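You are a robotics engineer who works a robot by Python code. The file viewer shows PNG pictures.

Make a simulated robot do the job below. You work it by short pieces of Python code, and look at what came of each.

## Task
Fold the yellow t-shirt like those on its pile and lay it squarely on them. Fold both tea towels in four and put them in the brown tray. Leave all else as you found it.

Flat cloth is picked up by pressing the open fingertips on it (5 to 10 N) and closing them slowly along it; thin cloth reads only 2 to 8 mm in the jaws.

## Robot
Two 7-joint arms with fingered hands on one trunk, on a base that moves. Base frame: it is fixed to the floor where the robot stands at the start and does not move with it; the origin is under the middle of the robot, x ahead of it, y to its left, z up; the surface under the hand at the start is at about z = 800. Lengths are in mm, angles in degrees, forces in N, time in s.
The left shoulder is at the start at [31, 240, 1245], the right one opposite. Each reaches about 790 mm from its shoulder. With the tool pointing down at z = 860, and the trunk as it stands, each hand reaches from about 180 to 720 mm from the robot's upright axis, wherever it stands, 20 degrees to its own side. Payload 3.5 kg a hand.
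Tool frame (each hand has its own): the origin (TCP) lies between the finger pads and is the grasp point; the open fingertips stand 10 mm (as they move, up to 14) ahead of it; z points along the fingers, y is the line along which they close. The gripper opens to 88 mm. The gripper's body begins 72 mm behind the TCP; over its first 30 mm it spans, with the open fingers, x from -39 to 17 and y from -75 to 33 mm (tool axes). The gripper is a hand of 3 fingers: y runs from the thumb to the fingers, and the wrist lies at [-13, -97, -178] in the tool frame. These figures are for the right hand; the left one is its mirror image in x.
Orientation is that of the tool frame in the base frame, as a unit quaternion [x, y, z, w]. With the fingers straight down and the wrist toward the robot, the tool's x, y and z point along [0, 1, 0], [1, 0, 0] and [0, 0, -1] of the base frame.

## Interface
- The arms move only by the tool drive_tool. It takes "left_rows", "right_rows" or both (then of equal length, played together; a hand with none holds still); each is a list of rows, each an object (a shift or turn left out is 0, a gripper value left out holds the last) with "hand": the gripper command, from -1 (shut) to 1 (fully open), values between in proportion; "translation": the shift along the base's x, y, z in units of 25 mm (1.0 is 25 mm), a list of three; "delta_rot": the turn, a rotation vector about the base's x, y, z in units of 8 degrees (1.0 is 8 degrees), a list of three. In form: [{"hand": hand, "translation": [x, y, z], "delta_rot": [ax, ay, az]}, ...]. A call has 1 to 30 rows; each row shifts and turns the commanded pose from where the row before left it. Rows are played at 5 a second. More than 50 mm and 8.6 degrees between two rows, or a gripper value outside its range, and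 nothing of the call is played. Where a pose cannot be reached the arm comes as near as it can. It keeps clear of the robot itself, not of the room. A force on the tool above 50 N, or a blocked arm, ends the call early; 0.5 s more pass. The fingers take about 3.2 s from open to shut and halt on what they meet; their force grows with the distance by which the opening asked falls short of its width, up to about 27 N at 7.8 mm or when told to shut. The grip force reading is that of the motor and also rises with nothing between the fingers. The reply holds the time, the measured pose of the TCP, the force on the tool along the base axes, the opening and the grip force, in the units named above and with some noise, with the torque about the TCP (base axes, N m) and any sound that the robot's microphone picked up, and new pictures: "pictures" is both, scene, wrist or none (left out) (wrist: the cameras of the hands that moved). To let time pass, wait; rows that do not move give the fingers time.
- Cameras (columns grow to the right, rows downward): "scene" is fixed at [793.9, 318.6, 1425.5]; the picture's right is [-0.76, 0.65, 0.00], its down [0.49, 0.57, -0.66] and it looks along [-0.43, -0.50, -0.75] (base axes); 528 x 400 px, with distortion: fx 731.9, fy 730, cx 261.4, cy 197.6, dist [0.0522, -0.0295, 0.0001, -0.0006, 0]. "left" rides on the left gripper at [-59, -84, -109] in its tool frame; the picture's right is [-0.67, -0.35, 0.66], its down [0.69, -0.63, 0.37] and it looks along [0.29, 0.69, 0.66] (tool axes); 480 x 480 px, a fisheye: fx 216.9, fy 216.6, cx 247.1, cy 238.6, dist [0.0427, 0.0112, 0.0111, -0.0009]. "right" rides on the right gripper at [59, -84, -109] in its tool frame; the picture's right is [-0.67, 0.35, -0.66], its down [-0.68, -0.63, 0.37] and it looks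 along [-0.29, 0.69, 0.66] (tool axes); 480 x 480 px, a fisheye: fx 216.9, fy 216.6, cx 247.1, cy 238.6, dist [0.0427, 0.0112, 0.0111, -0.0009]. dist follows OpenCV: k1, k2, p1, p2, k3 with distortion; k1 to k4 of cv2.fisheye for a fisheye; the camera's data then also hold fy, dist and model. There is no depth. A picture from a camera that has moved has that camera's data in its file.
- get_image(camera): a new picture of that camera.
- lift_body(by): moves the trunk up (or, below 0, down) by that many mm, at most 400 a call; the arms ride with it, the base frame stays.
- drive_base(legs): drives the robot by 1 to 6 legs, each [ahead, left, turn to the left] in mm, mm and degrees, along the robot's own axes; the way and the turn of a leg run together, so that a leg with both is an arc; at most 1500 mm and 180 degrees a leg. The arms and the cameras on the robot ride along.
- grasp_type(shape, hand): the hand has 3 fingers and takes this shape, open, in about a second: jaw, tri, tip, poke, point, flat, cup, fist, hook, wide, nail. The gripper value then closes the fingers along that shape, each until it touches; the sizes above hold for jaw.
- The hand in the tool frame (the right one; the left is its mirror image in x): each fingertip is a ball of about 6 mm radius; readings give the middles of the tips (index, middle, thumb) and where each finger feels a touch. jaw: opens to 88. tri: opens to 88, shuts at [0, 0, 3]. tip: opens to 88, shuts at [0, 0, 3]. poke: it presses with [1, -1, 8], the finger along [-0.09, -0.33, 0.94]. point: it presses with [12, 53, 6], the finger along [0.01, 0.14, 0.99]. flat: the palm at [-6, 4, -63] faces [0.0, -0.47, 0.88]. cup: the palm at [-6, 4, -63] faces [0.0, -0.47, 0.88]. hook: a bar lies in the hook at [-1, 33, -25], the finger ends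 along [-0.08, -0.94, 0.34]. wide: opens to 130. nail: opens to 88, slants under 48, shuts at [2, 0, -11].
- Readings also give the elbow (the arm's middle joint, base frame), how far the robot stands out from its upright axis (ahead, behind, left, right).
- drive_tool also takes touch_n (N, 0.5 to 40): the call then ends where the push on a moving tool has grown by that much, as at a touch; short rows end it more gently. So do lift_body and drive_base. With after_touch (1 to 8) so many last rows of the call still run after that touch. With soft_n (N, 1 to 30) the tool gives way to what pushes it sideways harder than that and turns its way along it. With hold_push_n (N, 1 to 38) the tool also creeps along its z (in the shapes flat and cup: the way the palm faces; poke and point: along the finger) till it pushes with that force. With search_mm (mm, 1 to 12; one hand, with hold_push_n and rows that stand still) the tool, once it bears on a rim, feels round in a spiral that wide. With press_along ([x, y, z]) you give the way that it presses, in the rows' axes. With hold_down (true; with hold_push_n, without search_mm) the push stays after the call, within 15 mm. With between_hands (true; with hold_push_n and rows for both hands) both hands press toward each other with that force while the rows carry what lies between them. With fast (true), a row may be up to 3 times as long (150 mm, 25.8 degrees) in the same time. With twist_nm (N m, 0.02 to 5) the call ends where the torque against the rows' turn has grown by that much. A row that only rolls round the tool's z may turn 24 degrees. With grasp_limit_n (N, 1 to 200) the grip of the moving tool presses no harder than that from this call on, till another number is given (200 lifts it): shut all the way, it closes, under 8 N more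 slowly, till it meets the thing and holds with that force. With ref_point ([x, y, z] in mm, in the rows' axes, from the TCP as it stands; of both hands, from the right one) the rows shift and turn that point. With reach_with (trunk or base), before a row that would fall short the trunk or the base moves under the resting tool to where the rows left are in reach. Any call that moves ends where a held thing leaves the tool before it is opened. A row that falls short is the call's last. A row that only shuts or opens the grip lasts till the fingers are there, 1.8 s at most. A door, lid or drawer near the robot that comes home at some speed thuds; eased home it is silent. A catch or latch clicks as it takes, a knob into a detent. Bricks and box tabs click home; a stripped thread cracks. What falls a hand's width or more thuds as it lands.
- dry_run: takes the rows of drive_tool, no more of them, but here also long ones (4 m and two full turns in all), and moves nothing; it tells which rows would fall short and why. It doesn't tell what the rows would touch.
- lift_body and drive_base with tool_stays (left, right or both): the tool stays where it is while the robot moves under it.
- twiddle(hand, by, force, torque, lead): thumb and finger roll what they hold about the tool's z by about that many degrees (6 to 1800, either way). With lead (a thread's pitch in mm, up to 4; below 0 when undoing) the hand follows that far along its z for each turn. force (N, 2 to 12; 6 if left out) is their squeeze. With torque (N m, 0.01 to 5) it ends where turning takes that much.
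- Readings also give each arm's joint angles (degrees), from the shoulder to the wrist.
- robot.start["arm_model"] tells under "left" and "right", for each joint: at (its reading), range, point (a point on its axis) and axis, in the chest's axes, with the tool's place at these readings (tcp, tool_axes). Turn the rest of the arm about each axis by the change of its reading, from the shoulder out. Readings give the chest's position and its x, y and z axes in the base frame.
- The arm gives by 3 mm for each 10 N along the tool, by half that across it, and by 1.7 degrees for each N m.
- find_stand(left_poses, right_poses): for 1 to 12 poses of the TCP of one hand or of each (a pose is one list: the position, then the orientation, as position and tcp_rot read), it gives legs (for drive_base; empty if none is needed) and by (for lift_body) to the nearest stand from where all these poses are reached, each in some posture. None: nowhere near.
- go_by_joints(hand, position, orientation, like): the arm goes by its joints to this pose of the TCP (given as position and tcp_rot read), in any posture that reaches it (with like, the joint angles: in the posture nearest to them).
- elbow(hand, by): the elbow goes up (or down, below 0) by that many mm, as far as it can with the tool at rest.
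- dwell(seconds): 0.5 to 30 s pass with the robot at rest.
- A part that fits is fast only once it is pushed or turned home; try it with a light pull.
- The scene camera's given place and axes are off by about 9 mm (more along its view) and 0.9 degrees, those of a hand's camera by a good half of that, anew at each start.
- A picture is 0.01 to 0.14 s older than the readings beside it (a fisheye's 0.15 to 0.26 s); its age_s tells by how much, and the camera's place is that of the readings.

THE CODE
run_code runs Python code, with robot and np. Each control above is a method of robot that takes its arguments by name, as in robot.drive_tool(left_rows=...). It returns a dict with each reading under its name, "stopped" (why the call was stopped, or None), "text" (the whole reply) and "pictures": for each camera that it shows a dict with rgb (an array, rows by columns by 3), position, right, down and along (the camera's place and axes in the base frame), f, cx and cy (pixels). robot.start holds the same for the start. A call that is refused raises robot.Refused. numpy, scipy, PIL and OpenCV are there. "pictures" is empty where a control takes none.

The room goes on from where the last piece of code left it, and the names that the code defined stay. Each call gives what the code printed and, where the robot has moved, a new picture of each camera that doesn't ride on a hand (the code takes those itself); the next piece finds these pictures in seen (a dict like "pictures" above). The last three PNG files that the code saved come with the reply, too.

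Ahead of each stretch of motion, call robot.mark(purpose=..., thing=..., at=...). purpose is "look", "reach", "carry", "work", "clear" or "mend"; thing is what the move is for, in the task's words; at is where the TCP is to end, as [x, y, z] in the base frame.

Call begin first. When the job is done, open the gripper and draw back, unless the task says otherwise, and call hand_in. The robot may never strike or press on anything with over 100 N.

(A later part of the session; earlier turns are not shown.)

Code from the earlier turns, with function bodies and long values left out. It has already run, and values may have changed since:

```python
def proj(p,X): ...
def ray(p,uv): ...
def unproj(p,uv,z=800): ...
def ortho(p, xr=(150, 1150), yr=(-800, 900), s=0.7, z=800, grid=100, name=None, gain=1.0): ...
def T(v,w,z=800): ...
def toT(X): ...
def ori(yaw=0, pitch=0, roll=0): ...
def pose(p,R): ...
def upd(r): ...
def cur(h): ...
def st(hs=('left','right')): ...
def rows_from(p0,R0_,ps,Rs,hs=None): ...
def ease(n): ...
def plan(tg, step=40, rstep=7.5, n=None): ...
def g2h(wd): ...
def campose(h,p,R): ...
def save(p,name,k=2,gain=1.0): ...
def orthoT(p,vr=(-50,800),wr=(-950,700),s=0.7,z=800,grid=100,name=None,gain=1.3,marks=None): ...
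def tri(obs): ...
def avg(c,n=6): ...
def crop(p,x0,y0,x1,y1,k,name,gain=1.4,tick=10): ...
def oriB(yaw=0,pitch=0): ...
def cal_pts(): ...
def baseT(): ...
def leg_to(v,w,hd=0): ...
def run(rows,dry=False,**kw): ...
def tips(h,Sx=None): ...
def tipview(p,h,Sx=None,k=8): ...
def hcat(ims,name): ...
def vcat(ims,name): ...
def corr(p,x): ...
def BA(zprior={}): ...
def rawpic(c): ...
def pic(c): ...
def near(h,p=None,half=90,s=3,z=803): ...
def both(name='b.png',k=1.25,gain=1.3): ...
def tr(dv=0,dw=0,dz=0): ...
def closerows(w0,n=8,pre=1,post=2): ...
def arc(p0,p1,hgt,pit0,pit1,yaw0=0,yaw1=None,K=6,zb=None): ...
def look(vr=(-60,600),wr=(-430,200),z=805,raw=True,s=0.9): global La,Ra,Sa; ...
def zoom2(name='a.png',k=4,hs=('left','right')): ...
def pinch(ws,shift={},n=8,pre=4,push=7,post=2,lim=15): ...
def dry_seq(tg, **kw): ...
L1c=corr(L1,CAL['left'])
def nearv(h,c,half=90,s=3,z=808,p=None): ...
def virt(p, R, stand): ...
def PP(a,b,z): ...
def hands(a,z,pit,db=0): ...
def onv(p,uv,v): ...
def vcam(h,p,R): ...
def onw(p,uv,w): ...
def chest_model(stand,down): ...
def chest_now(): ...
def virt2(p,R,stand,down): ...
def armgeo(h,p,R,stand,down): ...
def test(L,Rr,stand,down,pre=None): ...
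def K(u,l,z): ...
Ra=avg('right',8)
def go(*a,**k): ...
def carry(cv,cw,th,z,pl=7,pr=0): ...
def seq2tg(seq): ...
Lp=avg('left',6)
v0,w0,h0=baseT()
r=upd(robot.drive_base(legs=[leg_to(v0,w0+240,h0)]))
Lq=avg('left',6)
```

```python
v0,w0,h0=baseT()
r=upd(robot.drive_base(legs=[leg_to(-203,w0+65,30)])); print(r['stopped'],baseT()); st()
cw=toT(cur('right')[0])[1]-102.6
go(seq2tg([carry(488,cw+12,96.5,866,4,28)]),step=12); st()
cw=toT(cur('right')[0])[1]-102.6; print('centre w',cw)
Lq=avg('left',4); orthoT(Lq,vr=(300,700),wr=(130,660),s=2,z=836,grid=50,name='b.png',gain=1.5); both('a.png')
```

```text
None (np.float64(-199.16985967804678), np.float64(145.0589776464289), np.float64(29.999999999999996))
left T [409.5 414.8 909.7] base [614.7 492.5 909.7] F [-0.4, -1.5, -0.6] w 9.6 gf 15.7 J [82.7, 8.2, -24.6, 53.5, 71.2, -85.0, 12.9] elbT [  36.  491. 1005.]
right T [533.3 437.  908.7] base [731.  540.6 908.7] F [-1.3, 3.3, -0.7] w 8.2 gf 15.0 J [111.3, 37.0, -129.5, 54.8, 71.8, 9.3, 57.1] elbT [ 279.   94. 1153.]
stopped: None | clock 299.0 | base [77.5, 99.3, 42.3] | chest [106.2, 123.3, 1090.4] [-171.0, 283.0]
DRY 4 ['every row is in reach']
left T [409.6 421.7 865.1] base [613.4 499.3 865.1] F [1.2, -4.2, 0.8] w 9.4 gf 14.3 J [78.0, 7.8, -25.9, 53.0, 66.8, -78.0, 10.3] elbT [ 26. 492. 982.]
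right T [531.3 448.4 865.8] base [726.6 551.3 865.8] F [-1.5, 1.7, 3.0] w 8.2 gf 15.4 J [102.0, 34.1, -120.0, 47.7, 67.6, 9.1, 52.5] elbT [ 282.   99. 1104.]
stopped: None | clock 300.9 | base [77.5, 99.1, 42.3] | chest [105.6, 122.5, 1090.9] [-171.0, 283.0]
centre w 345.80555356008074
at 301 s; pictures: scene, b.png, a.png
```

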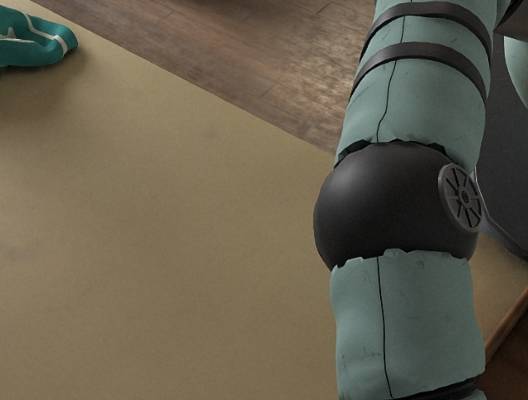

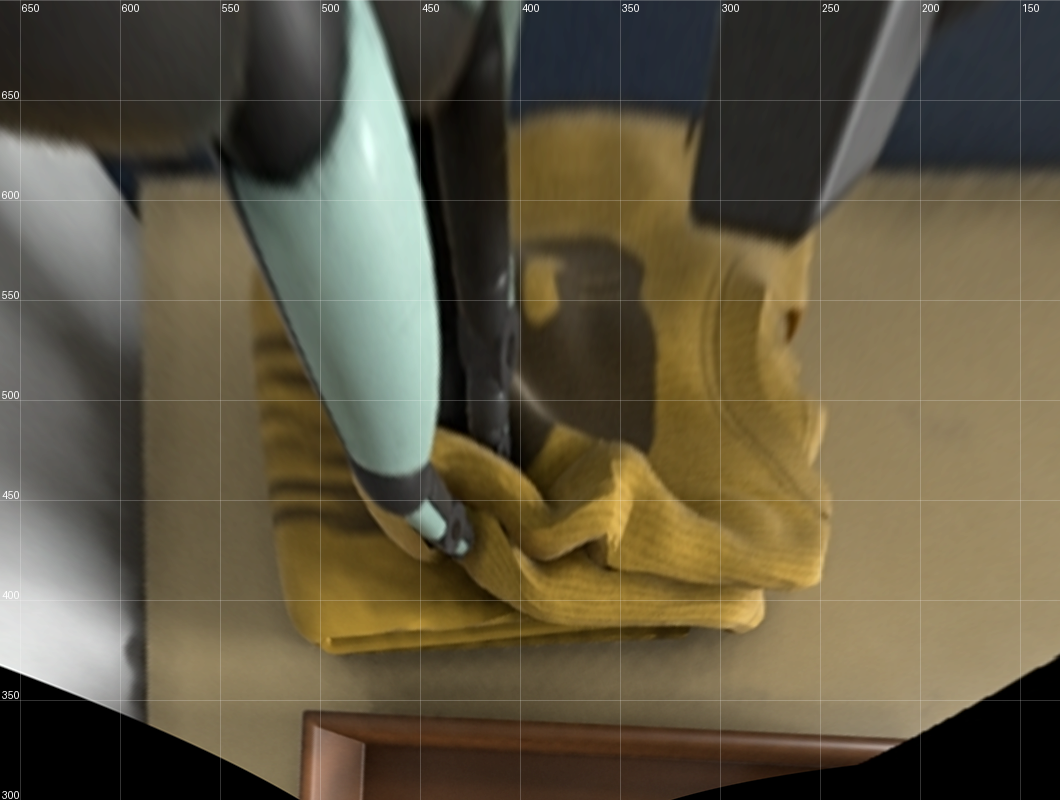

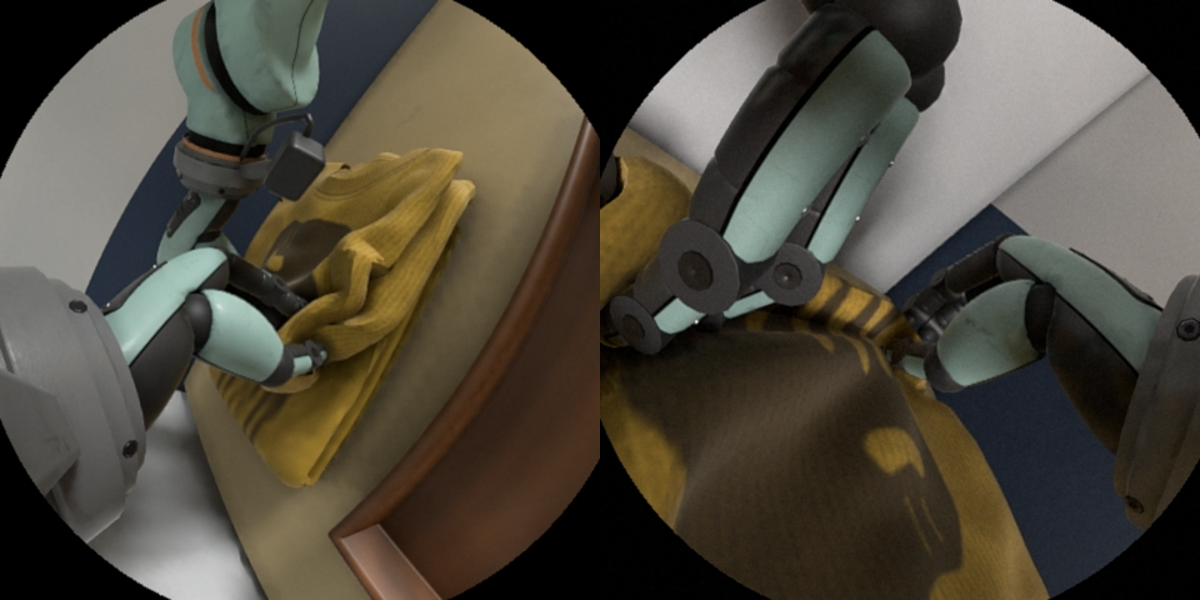

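```python
v0,w0,h0=baseT()
r=upd(robot.drive_base(legs=[leg_to(v0,w0+68,30)])); print(r['stopped'],baseT()); st()
Lq=avg('left',4); orthoT(Lq,vr=(300,700),wr=(200,660),s=2.2,z=840,grid=50,name='b.png',gain=1.5); both('a.png')
```

```text
None (np.float64(-200.01012896223853), np.float64(208.80114538121845), np.float64(30.2))
left T [410.2 487.4 866.2] base [600.  563.6 866.2] F [-0.5, -2.1, -3.2] w 9.4 gf 14.9 J [77.8, 8.0, -25.8, 53.5, 66.9, -78.0, 10.4] elbT [ 27. 558. 981.]
right T [532.2 515.  866.4] base [713.3 616.6 866.4] F [-2.0, 1.7, -1.1] w 8.2 gf 15.2 J [102.3, 33.9, -120.5, 47.6, 67.5, 9.3, 52.9] elbT [ 282.  166. 1105.]
stopped: None | clock 302.9 | base [63.1, 161.4, 42.5] | chest [92.5, 187.0, 1090.8] [-171.0, 283.0]
at 303 s; pictures: scene, b.png, a.png
```

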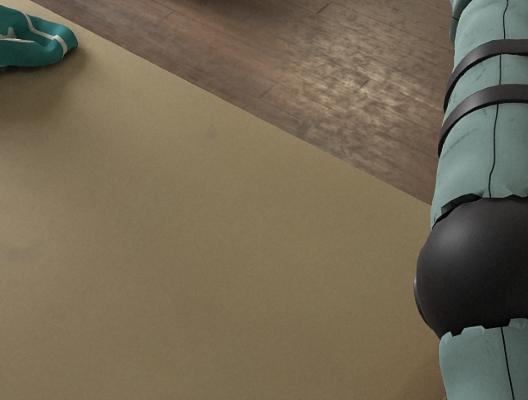

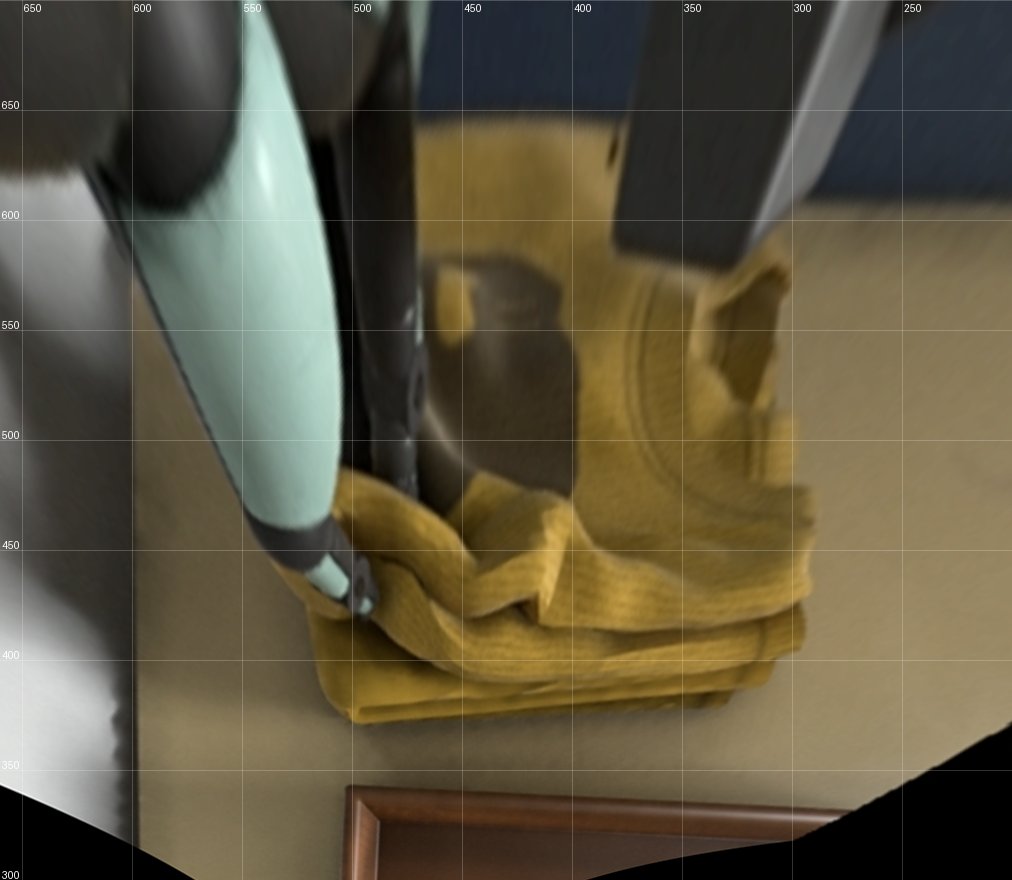

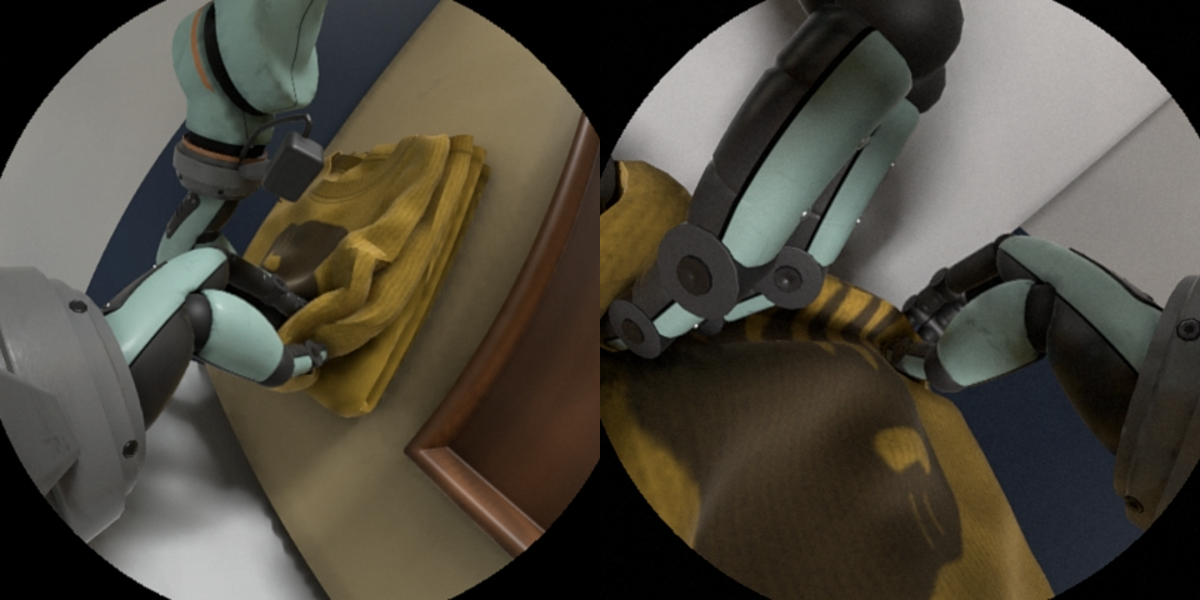

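```python
go({'left':[(T(406,488,850),ori(-19.5,3))],'right':[(T(528,513,850),ori(60.7,28))]},step=8)
robot.mark(purpose='clear',thing='folded yellow t-shirt on its pile',at=list(T(385,495,910)))
tg={'left':[(T(404,489,851),ori(-19.5,-2)),(T(392,494,851),ori(-19.5,-8)),(T(372,501,852),ori(-19.5,-12)),(T(372,496,915),ori(-15,-8))],
    'right':[(T(529,517,852),ori(60,30)),(T(531,527,853),ori(58,32)),(T(533,540,854),ori(56,34)),(T(515,505,920),ori(55,30))]}
rows=plan(tg,step=9)
for h in rows: rows[h].insert(0,{'hand':g2h(30)})
r=run(rows,dry=True)
```

```text
DRY 3 ['every row is in reach']
DRY 21 ['every row is in reach']
at 304 s; pictures: scene
```

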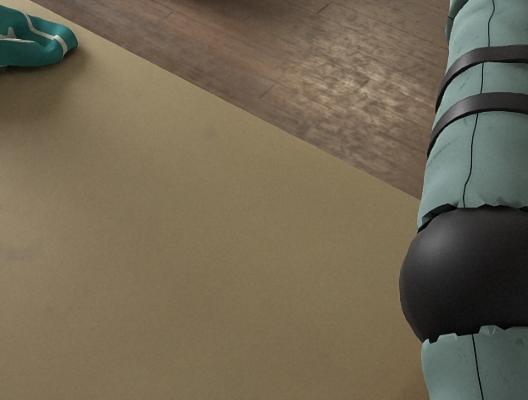

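```python
import time
st()
print({k:len(v) for k,v in rows.items()})
```

```text
left T [406.6 487.4 856. ] base [596.4 562.8 856. ] F [3.1, -1.0, 11.7] w 10.0 gf 15.1 J [76.9, 7.7, -26.3, 52.9, 66.3, -77.1, 9.7] elbT [ 25. 556. 976.]
right T [527.2 512.7 856. ] base [708.9 613.2 856. ] F [1.4, 4.8, 10.5] w 8.5 gf 14.9 J [99.0, 34.6, -114.6, 47.9, 68.0, 7.3, 47.8] elbT [ 284.  159. 1091.]
stopped: None | clock 304.5 | base [63.2, 161.3, 42.5] | chest [90.3, 185.0, 1091.4] [-171.0, 283.0]
{'left': 21, 'right': 21}
at 304 s; pictures: none, as the robot has not moved
```

```python
robot.mark(purpose='clear',thing='yellow t-shirt',at=[float(a) for a in T(372,496,915)])
r=run(rows); st()
look(vr=(330,650),wr=(250,600),z=845,s=1.7)
```

```text
left T [371.9 496.5 909.3] base [560.6 564.3 909.3] F [0.8, -3.1, -1.8] w 29.2 gf 0.0 J [82.9, 9.3, -24.6, 57.0, 74.7, -103.3, 29.4] elbT [  35.  561. 1008.]
right T [514.7 505.1 913.8] base [698.3 603.2 913.8] F [-0.6, 1.1, -0.5] w 31.0 gf 0.1 J [83.9, 43.2, -67.4, 66.2, 53.8, -27.7, 46.3] elbT [ 297.   98. 1051.]
stopped: None | clock 311.7 | base [63.1, 161.3, 42.5] | chest [92.6, 186.6, 1090.8] [-171.0, 283.0]
at 312 s; pictures: scene, a.png, c.png, b.png
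```

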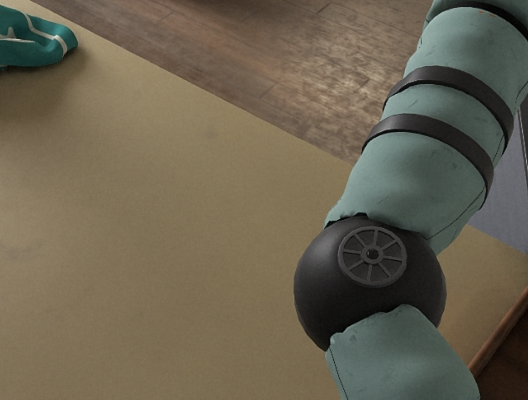

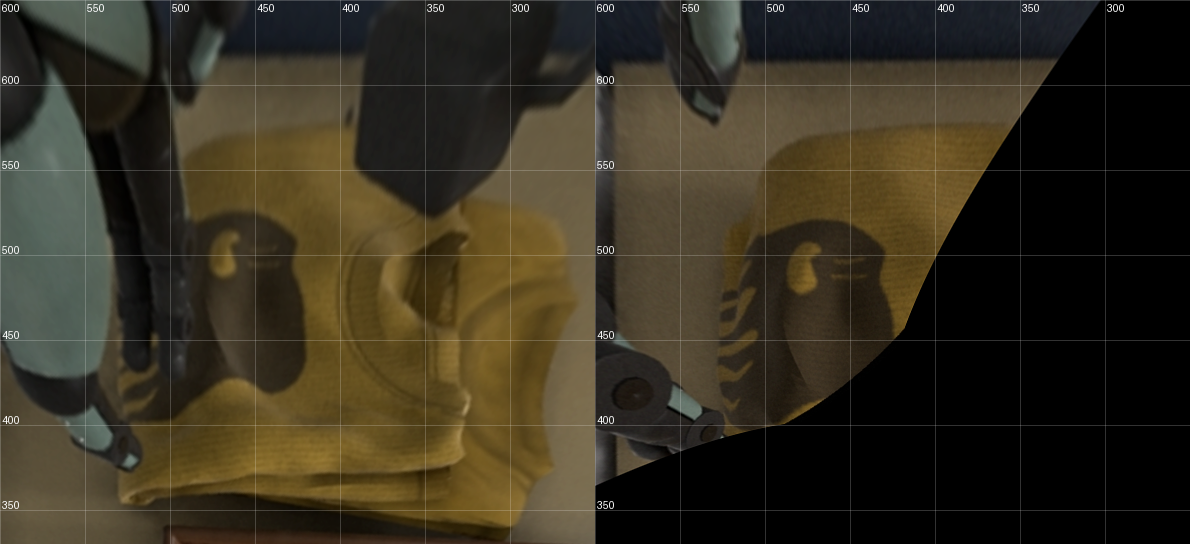

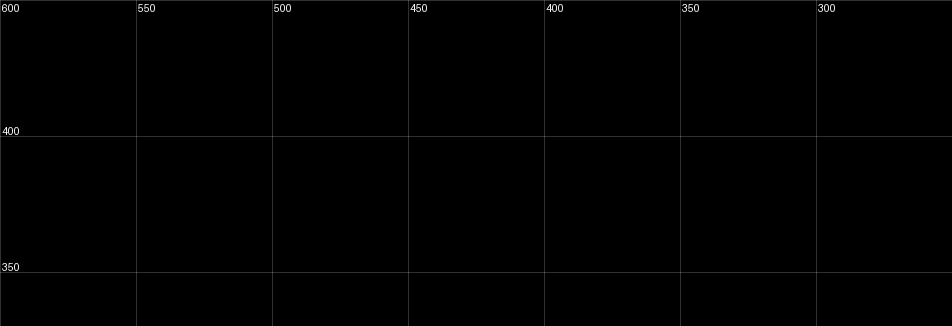

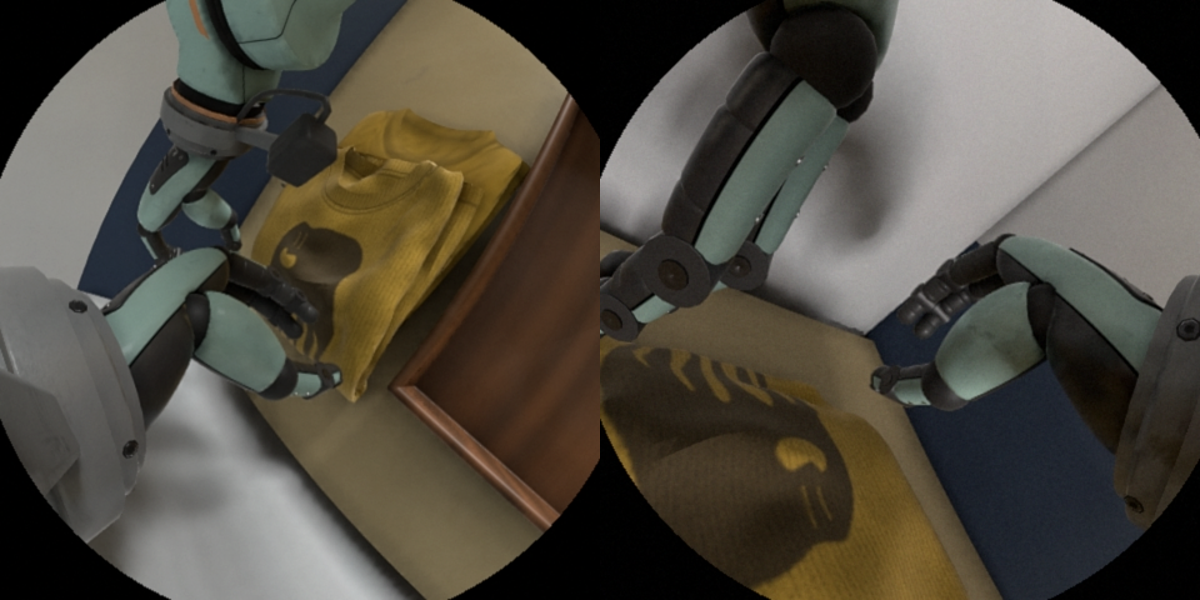

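```python
import os
print(sorted(os.listdir('.')))
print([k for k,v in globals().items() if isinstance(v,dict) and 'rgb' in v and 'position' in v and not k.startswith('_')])
La=avg('left',8)
print(toT(La['position']), toT(Ra['position']))
crop(La,170,60,450,340,4,'a.png',gain=1.6,tick=20)
hcat([orthoT(La,vr=(300,650),wr=(200,600),s=1.6,z=z,grid=50,gain=1.6) for z in (800,828)],'b.png')
```

```text
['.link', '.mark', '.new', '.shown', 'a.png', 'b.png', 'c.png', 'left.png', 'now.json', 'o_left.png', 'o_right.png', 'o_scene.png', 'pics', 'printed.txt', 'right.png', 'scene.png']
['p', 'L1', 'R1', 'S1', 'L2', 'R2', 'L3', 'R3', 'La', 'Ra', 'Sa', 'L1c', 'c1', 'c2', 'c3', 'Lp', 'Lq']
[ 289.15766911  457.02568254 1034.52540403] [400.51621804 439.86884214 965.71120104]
at 312 s; pictures: a.png, b.png
```

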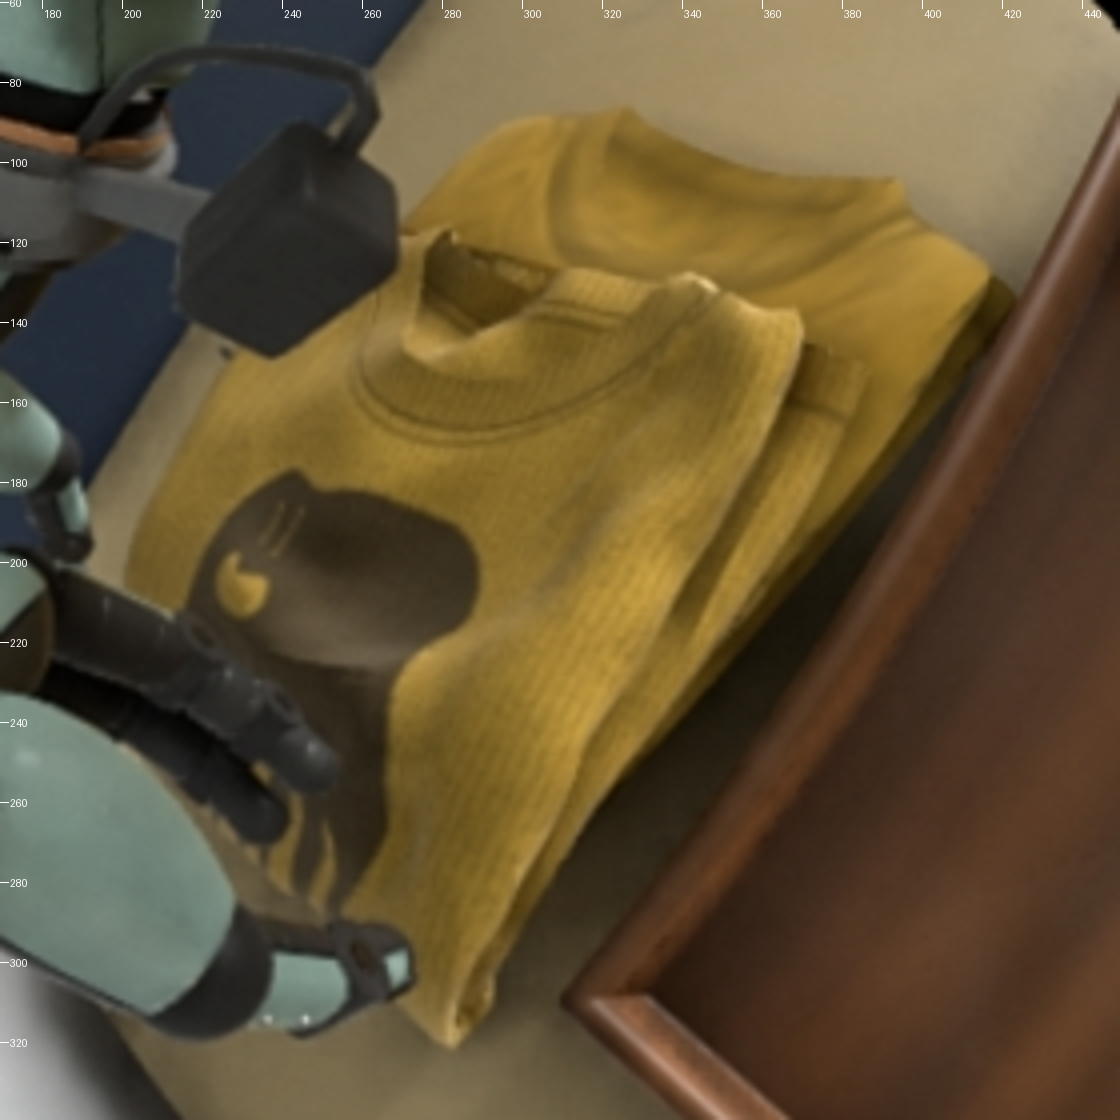

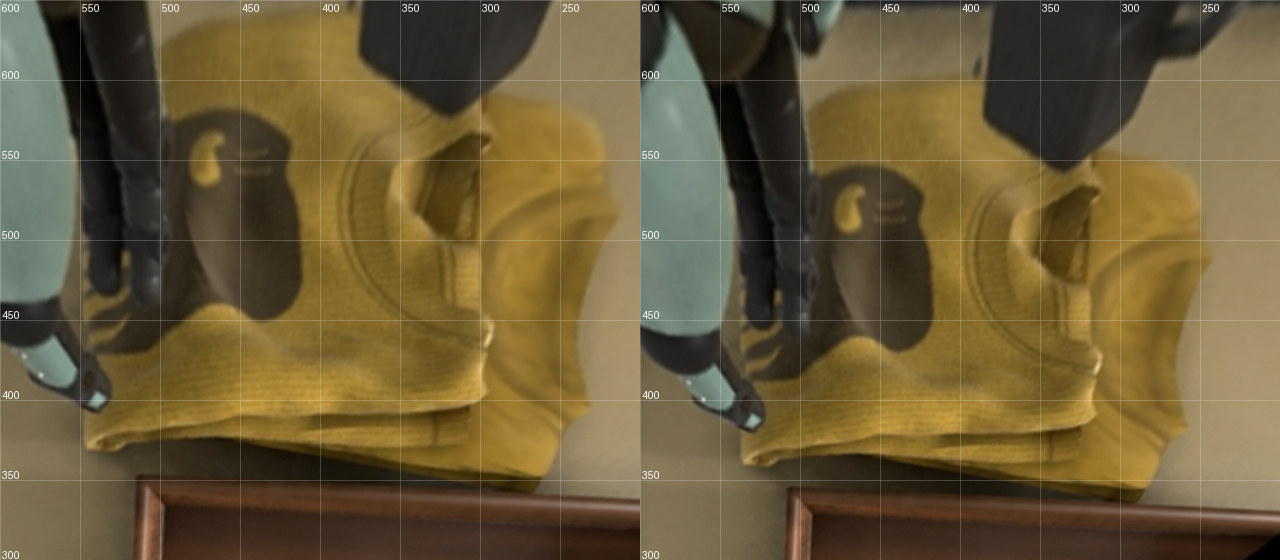

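```python
ims=[]
for n in ['L1','L2','L3','Lp','Lq','L1c','c1','c2','c3','p']:
    q=globals()[n]; print(n,toT(q['position']).round(0),q['rgb'].shape)
for n in ['L1','L2','L3','Lp','Lq','La']:
    ims.append(orthoT(globals()[n],vr=(300,680),wr=(200,620),s=1.0,z=828,grid=50,gain=1.6))
hcat(ims[:3],'a.png');hcat(ims[3:],'b.png')
```

```text
L1 [ 279.  330. 1161.] (480, 480, 3)
L2 [ -24.  138. 1068.] (480, 480, 3)
L3 [ -53.  -49. 1068.] (480, 480, 3)
Lp [292. 123. 935.] (480, 480, 3)
Lq [300. 462. 972.] (480, 480, 3)
L1c [ 276.  327. 1164.] (480, 480, 3)
c1 [ 110. -239. 1050.] (480, 480, 3)
c2 [ 106. -399.  916.] (480, 480, 3)
c3 [  40. -183. 1071.] (480, 480, 3)
p [  -2. -306. 1061.] (480, 480, 3)
at 312 s; pictures: a.png, b.png
```

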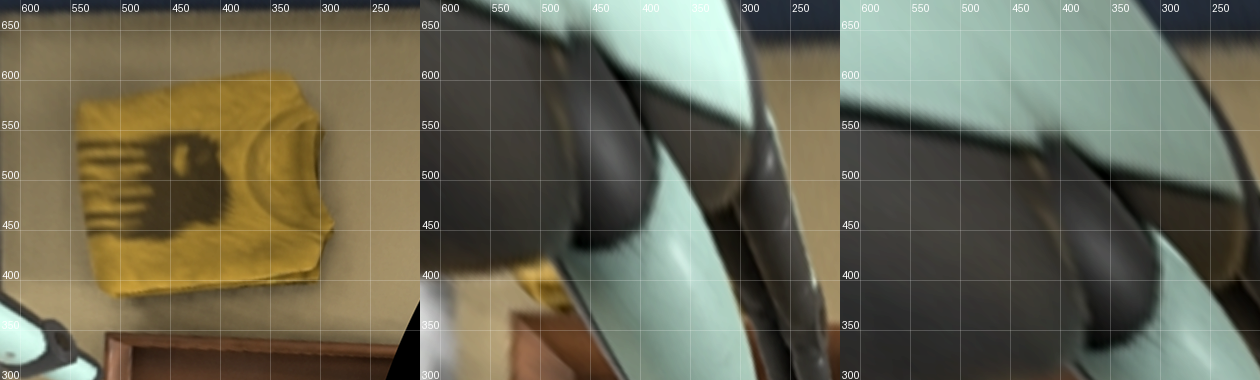

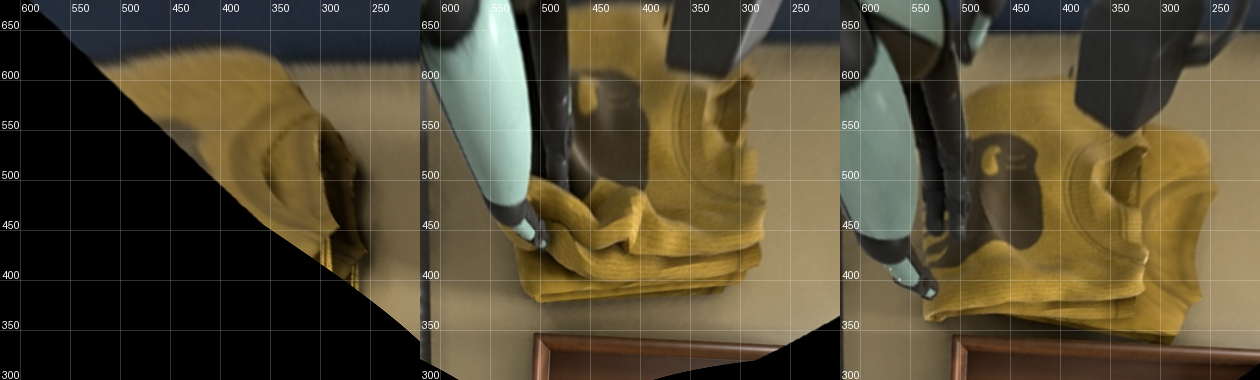

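```python
Ra=avg('right',8)
crop(Ra,0,250,300,480,4,'a.png',gain=2.0,tick=20)
print(tri([(La,(229,207)),(Ra,(160,364))]))
for nm,uv,z in [('near shoulder',(369,138),850),('near neck',(344,128),852),('far neck',(281,118),852),('hem near',(386,151),836),('crease near',(283,321),845),('pile near corner',(416,128),828),('pile neck near',(394,104),830),('pile neck far',(326,87),830),('pile far sh',(303,89),828),('pile near edge',(340,232),815),('pile low corner',(423,135),812)]:
    print(nm,toT(unproj(La,[uv],z)).round(0))
for stand in [(-200,209,30),(-200,120,30),(-200,150,20),(-200,200,15),(-200,100,20)]:
    print(stand)
    for h,p,R in [('left',T(395,335,850),ori(-85,0)),('right',T(545,335,850),ori(84,0)),('left',T(380,265,850),ori(-85,0)),('right',T(525,280,850),ori(84,0))]:
        print('  ',h,armgeo(h,p,R,stand,150))
```

```text
(array([469.99524304, 467.89153497, 872.74528891]), [0.6, 0.6])
near shoulder [[379. 331. 850.]]
near neck [[409. 328. 852.]]
far neck [[502. 331. 852.]]
hem near [[362. 331. 836.]]
crease near [[354. 528. 845.]]
pile near corner [[346. 285. 828.]]
pile neck near [[381. 259. 830.]]
pile neck far [[486. 246. 830.]]
pile far sh [[527. 251. 828.]]
pile near edge [[369. 426. 815.]]
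pile low corner [[340. 278. 812.]]
(-200, 209, 30)
   left (array([-250.,  457., 1082.]), array([ 399.,  433., 1028.]), 652, 0)
   right (array([ -10.,   41., 1082.]), array([ 548.,  237., 1028.]), 594, 0)
   left (array([-250.,  457., 1082.]), array([ 384.,  363., 1028.]), 644, 0)
   right (array([ -10.,   41., 1082.]), array([ 528.,  182., 1028.]), 559, 95)
(-200, 120, 30)
   left (array([-250.,  368., 1082.]), array([ 399.,  433., 1028.]), 655, 0)
   right (array([ -10.,  -48., 1082.]), array([ 548.,  237., 1028.]), 629, 0)
   left (array([-250.,  368., 1082.]), array([ 384.,  363., 1028.]), 637, 0)
   right (array([ -10.,  -48., 1082.]), array([ 528.,  182., 1028.]), 587, 28)
(-200, 150, 20)
   left (array([-206.,  403., 1082.]), array([ 399.,  433., 1028.]), 609, 0)
   right (array([ -42.,  -48., 1082.]), array([ 548.,  237., 1028.]), 657, 0)
   left (array([-206.,  403., 1082.]), array([ 384.,  363., 1028.]), 595, 0)
   right (array([ -42.,  -48., 1082.]), array([ 528.,  182., 1028.]), 617, 0)
(-200, 200, 15)
   left (array([-184.,  453., 1082.]), array([ 399.,  433., 1028.]), 587, 32)
   right (array([ -60.,  -11., 1082.]), array([ 548.,  237., 1028.]), 659, 0)
   left (array([-184.,  453., 1082.]), array([ 384.,  363., 1028.]), 578, 59)
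   right (array([ -60.,  -11., 1082.]), array([ 528.,  182., 1028.]), 621, 0)
(-200, 100, 20)
   left (array([-206.,  353., 1082.]), array([ 399.,  433., 1028.]), 613, 0)
   right (array([ -42.,  -98., 1082.]), array([ 548.,  237., 1028.]), 681, 0)
   left (array([-206.,  353., 1082.]), array([ 384.,  363., 1028.]), 593, 0)
   right (array([ -42.,  -98., 1082.]), array([ 528.,  182., 1028.]), 637, 0)
at 312 s; pictures: a.png
```

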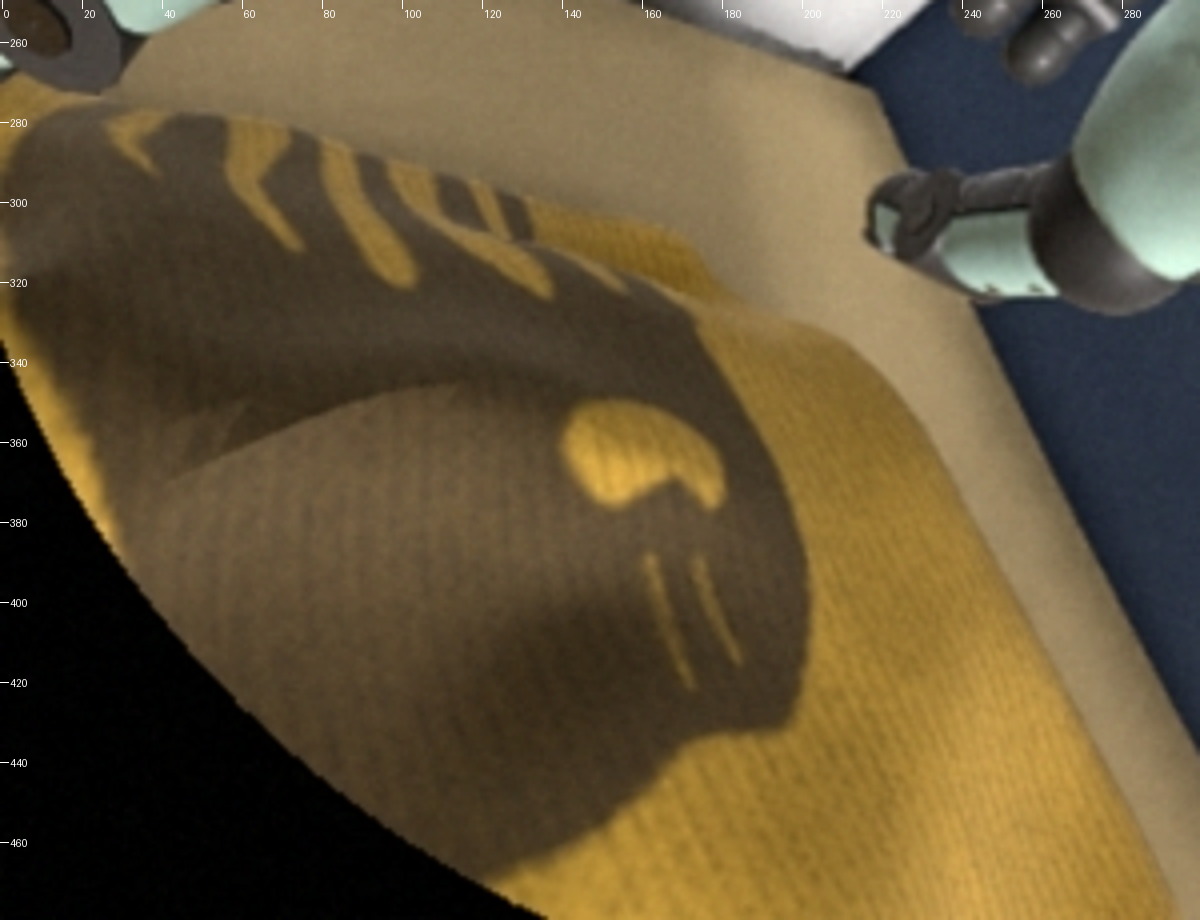

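```python
stand=(-200,209,30)
for h,p,R in [('left',T(385,352,850),ori(-10,0)),('left',T(365,280,855),ori(-19,0)),('right',T(525,345,850),ori(75,5)),('right',T(505,255,850),ori(66,5))]:
    print('  ',h,armgeo(h,p,R,stand,150))
dry_seq({'left':[(T(385,355,900),ori(-10,0)),(T(385,352,846),ori(-10,0)),(T(365,278,858),ori(-19,0))],'right':[(T(525,340,905),ori(75,5)),(T(525,345,846),ori(75,5)),(T(503,255,858),ori(66,5))]});
```

```text
left (array([-250.,  457., 1082.]), array([ 292.,  382., 1028.]), 550, 107)
   left (array([-250.,  457., 1082.]), array([ 278.,  324., 1033.]), 546, 111)
   right (array([ -10.,   41., 1082.]), array([ 509.,  233., 1019.]), 557, 98)
   right (array([ -10.,   41., 1082.]), array([ 471.,  147., 1019.]), 497, 159)
['every row is in reach']
at 312 s; pictures: scene
```

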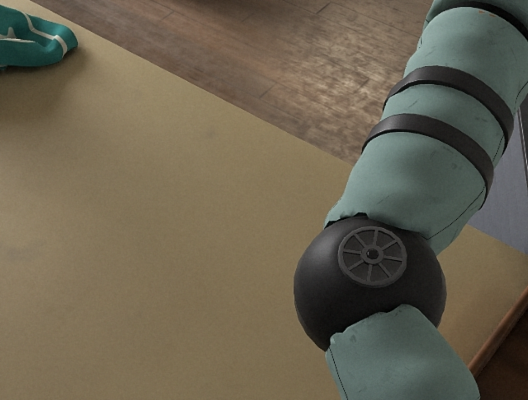

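```python
robot.mark(purpose='mend',thing='yellow t-shirt',at=[float(a) for a in T(385,355,895)])
go({'left':[(T(378,430,912),ori(-15,0)),(T(385,355,895),ori(-10,0))],'right':[(T(520,425,918),ori(68,15)),(T(522,335,900),ori(75,5))]},grip={'left':36,'right':36},step=30)
st()
La=avg('left',5);Ra=avg('right',5)
hcat([orthoT(q,vr=(320,620),wr=(220,560),s=1.8,z=845,grid=20,gain=1.6,marks=list(toT(tips('left')))+list(toT(tips('right')))) for q in (La,Ra)],'a.png'); both(gain=1.6)
```

```text
DRY 6 ['every row is in reach']
left T [385.2 354.3 894.7] base [603.9 428.2 894.7] F [-1.9, -2.4, -1.0] w 34.4 gf 0.0 J [83.1, 1.3, -40.5, 64.2, 62.8, -89.8, 48.9] elbT [ 45. 515. 996.]
right T [522.6 334.4 899.7] base [742.4 438.1 899.7] F [-1.3, 1.0, 1.4] w 35.5 gf 0.1 J [83.9, 60.1, -67.4, 63.6, 125.8, -57.9, -16.6] elbT [ 301.   17. 1087.]
stopped: None | clock 313.7 | base [63.1, 161.3, 42.5] | chest [92.9, 185.5, 1091.3] [-171.0, 283.0]
at 314 s; pictures: scene, a.png, b.png
```

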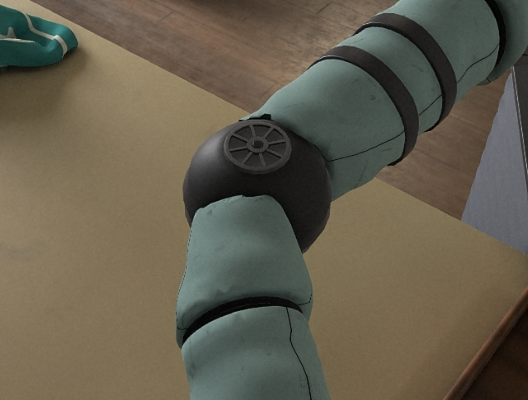

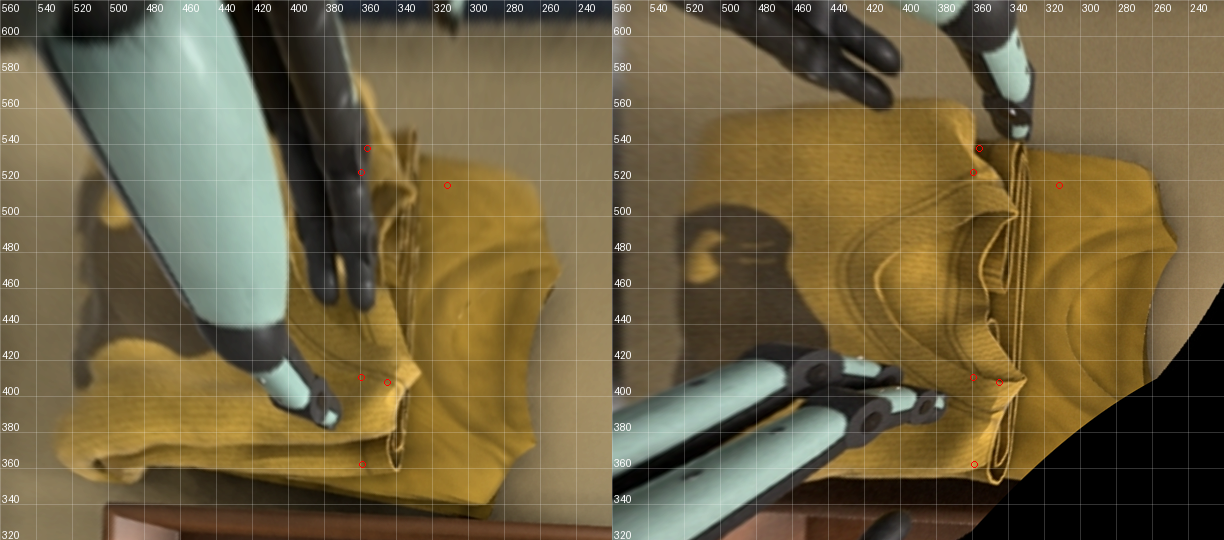

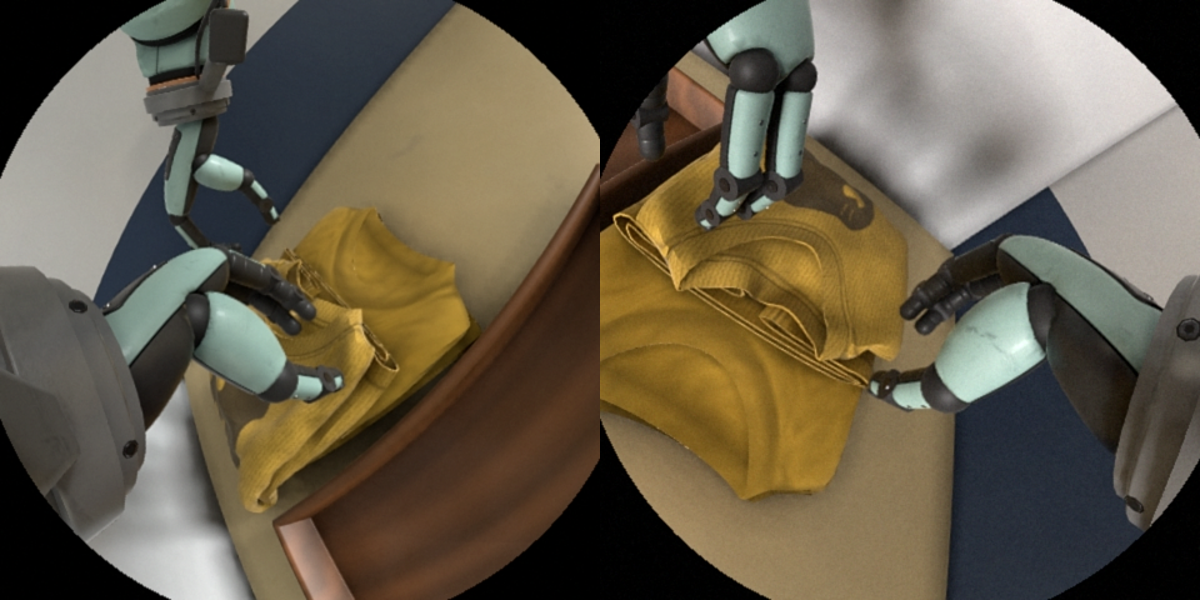

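```python
crop(La,200,140,400,340,5,'a.png',gain=1.8,tick=10)
crop(Ra,0,150,260,420,4,'b.png',gain=2.0,tick=10)
```

```text
at 314 s; pictures: a.png, b.png
```

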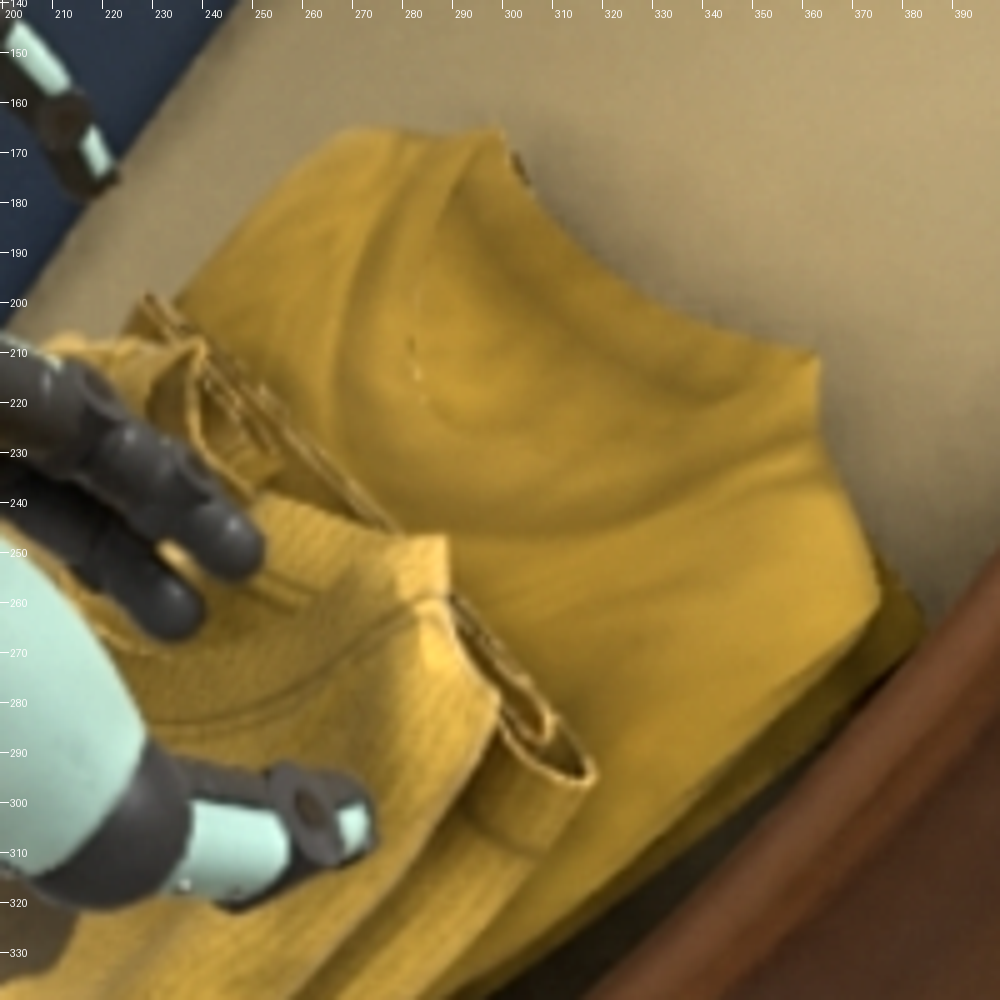

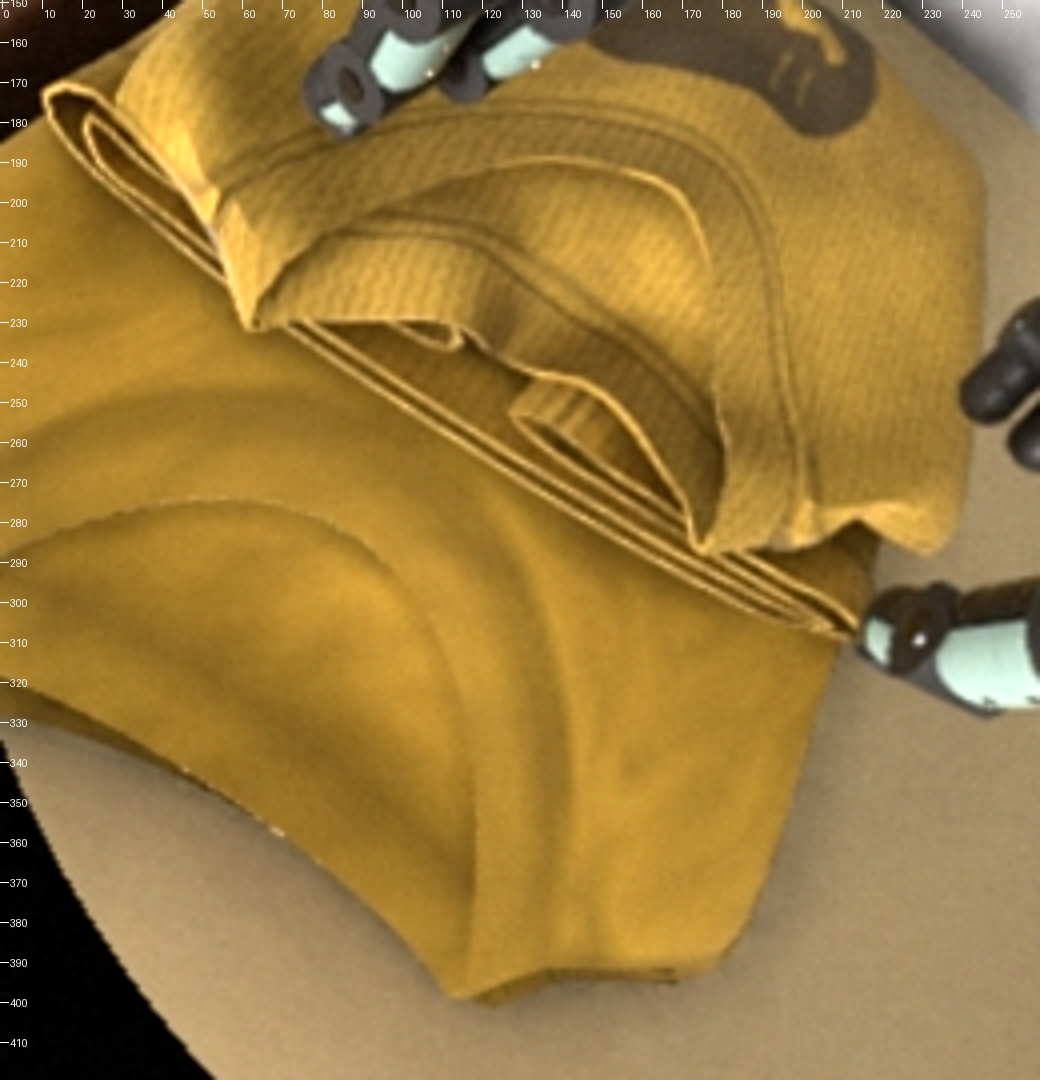

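```python
for nm,a,b in [('near neck',(288,247),(62,231)),('far neck',(240,208),(175,287)),('hem near',(318,295),(10,174)),('hem far',(230,199),(213,307)),('pile far neck',(299,165),(114,398)),('pile far sh',(268,166),(180,390)),('near seam',(285,259),(54,199)),('near sh',(299,279),(29,175)),('far sh',(213,207),(233,287))]:
    X,e=tri([(La,a),(Ra,b)]);print(nm,X.round(0),e)
for nm,uv,z in [('pile near neck',(363,211),838),('pile near sh',(375,260),834)]:
    print(nm,toT(unproj(La,[uv],z)).round(0))
```

```text
near neck [410. 327. 850.] [1.2, 1.2]
far neck [497. 329. 856.] [1.1, 1.1]
hem near [356. 339. 852.] [1.5, 1.5]
hem far [536. 329. 851.] [1.2, 1.2]
pile far neck [486. 244. 832.] [1.2, 1.2]
pile far sh [531. 261. 835.] [0.1, 0.1]
near seam [396. 336. 862.] [2.2, 2.2]
near sh [372. 339. 863.] [2.3, 2.3]
far sh [548. 352. 858.] [0.7, 0.7]
pile near neck [[377. 260. 838.]]
pile near sh [[344. 289. 834.]]
at 314 s; pictures: none, as the robot has not moved
```

```python
robot.mark(purpose='mend',thing='yellow t-shirt',at=[float(a) for a in T(388,351,855)])
go({'left':[(T(387,351,859),ori(-6,0))],'right':[(T(522,356,859),ori(78,2))]},step=16)
st(); print(toT(tips('left')).round(0),toT(tips('right')).round(0))
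pinch({'left':36,'right':36},push=6)
La=avg('left',5);Ra=avg('right',5)
hcat([orthoT(q,vr=(320,620),wr=(220,560),s=1.8,z=845,grid=20,gain=1.6,marks=list(toT(tips('left')))+list(toT(tips('right')))) for q in (La,Ra)],'a.png'); both(gain=1.6)
```

```text
DRY 3 ['every row is in reach']
left T [386.3 351.2 859.5] base [605.6 425.4 859.5] F [-0.3, -1.2, 1.5] w 34.5 gf 0.0 J [80.2, -0.3, -42.9, 62.5, 56.9, -86.0, 52.5] elbT [ 39. 508. 980.]
right T [522.3 356.7 859.8] base [737.3 459.8 859.8] F [0.4, -0.4, 2.2] w 35.5 gf 0.0 J [83.1, 52.0, -67.4, 54.4, 125.3, -60.0, -21.3] elbT [ 301.   54. 1066.]
stopped: None | clock 314.8 | base [63.1, 161.3, 42.5] | chest [92.5, 185.7, 1091.4] [-171.0, 283.0]
[[409. 344. 856.]
 [410. 357. 857.]
 [363. 354. 856.]] [[522. 382. 858.]
 [536. 379. 858.]
 [517. 333. 856.]]
left T [386.3 351.3 856.7] base [605.6 425.5 856.7] F [3.7, -2.3, 5.8] w 10.0 gf 14.7 J [79.9, -0.3, -43.1, 62.2, 56.4, -85.2, 52.0] elbT [ 39. 508. 979.]
right T [522.3 357.2 855.4] base [737.2 460.3 855.4] F [-1.3, -0.6, 6.3] w 7.0 gf 15.4 J [82.5, 51.4, -67.0, 53.6, 125.1, -59.6, -22.2] elbT [ 301.   56. 1062.]
stopped: None | clock 320.1 | base [63.1, 161.3, 42.5] | chest [91.5, 185.0, 1091.5] [-171.0, 283.0]
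left [[-5.5, 10.1, 2.2], [10.2, 10.1, 2.5], [-1.2, -5.6, 1.7]]
right [[5.7, 9.3, 3.1], [-8.8, 7.9, 3.2], [1.6, -4.2, 0.7]]
at 321 s; pictures: scene, a.png, b.png
```

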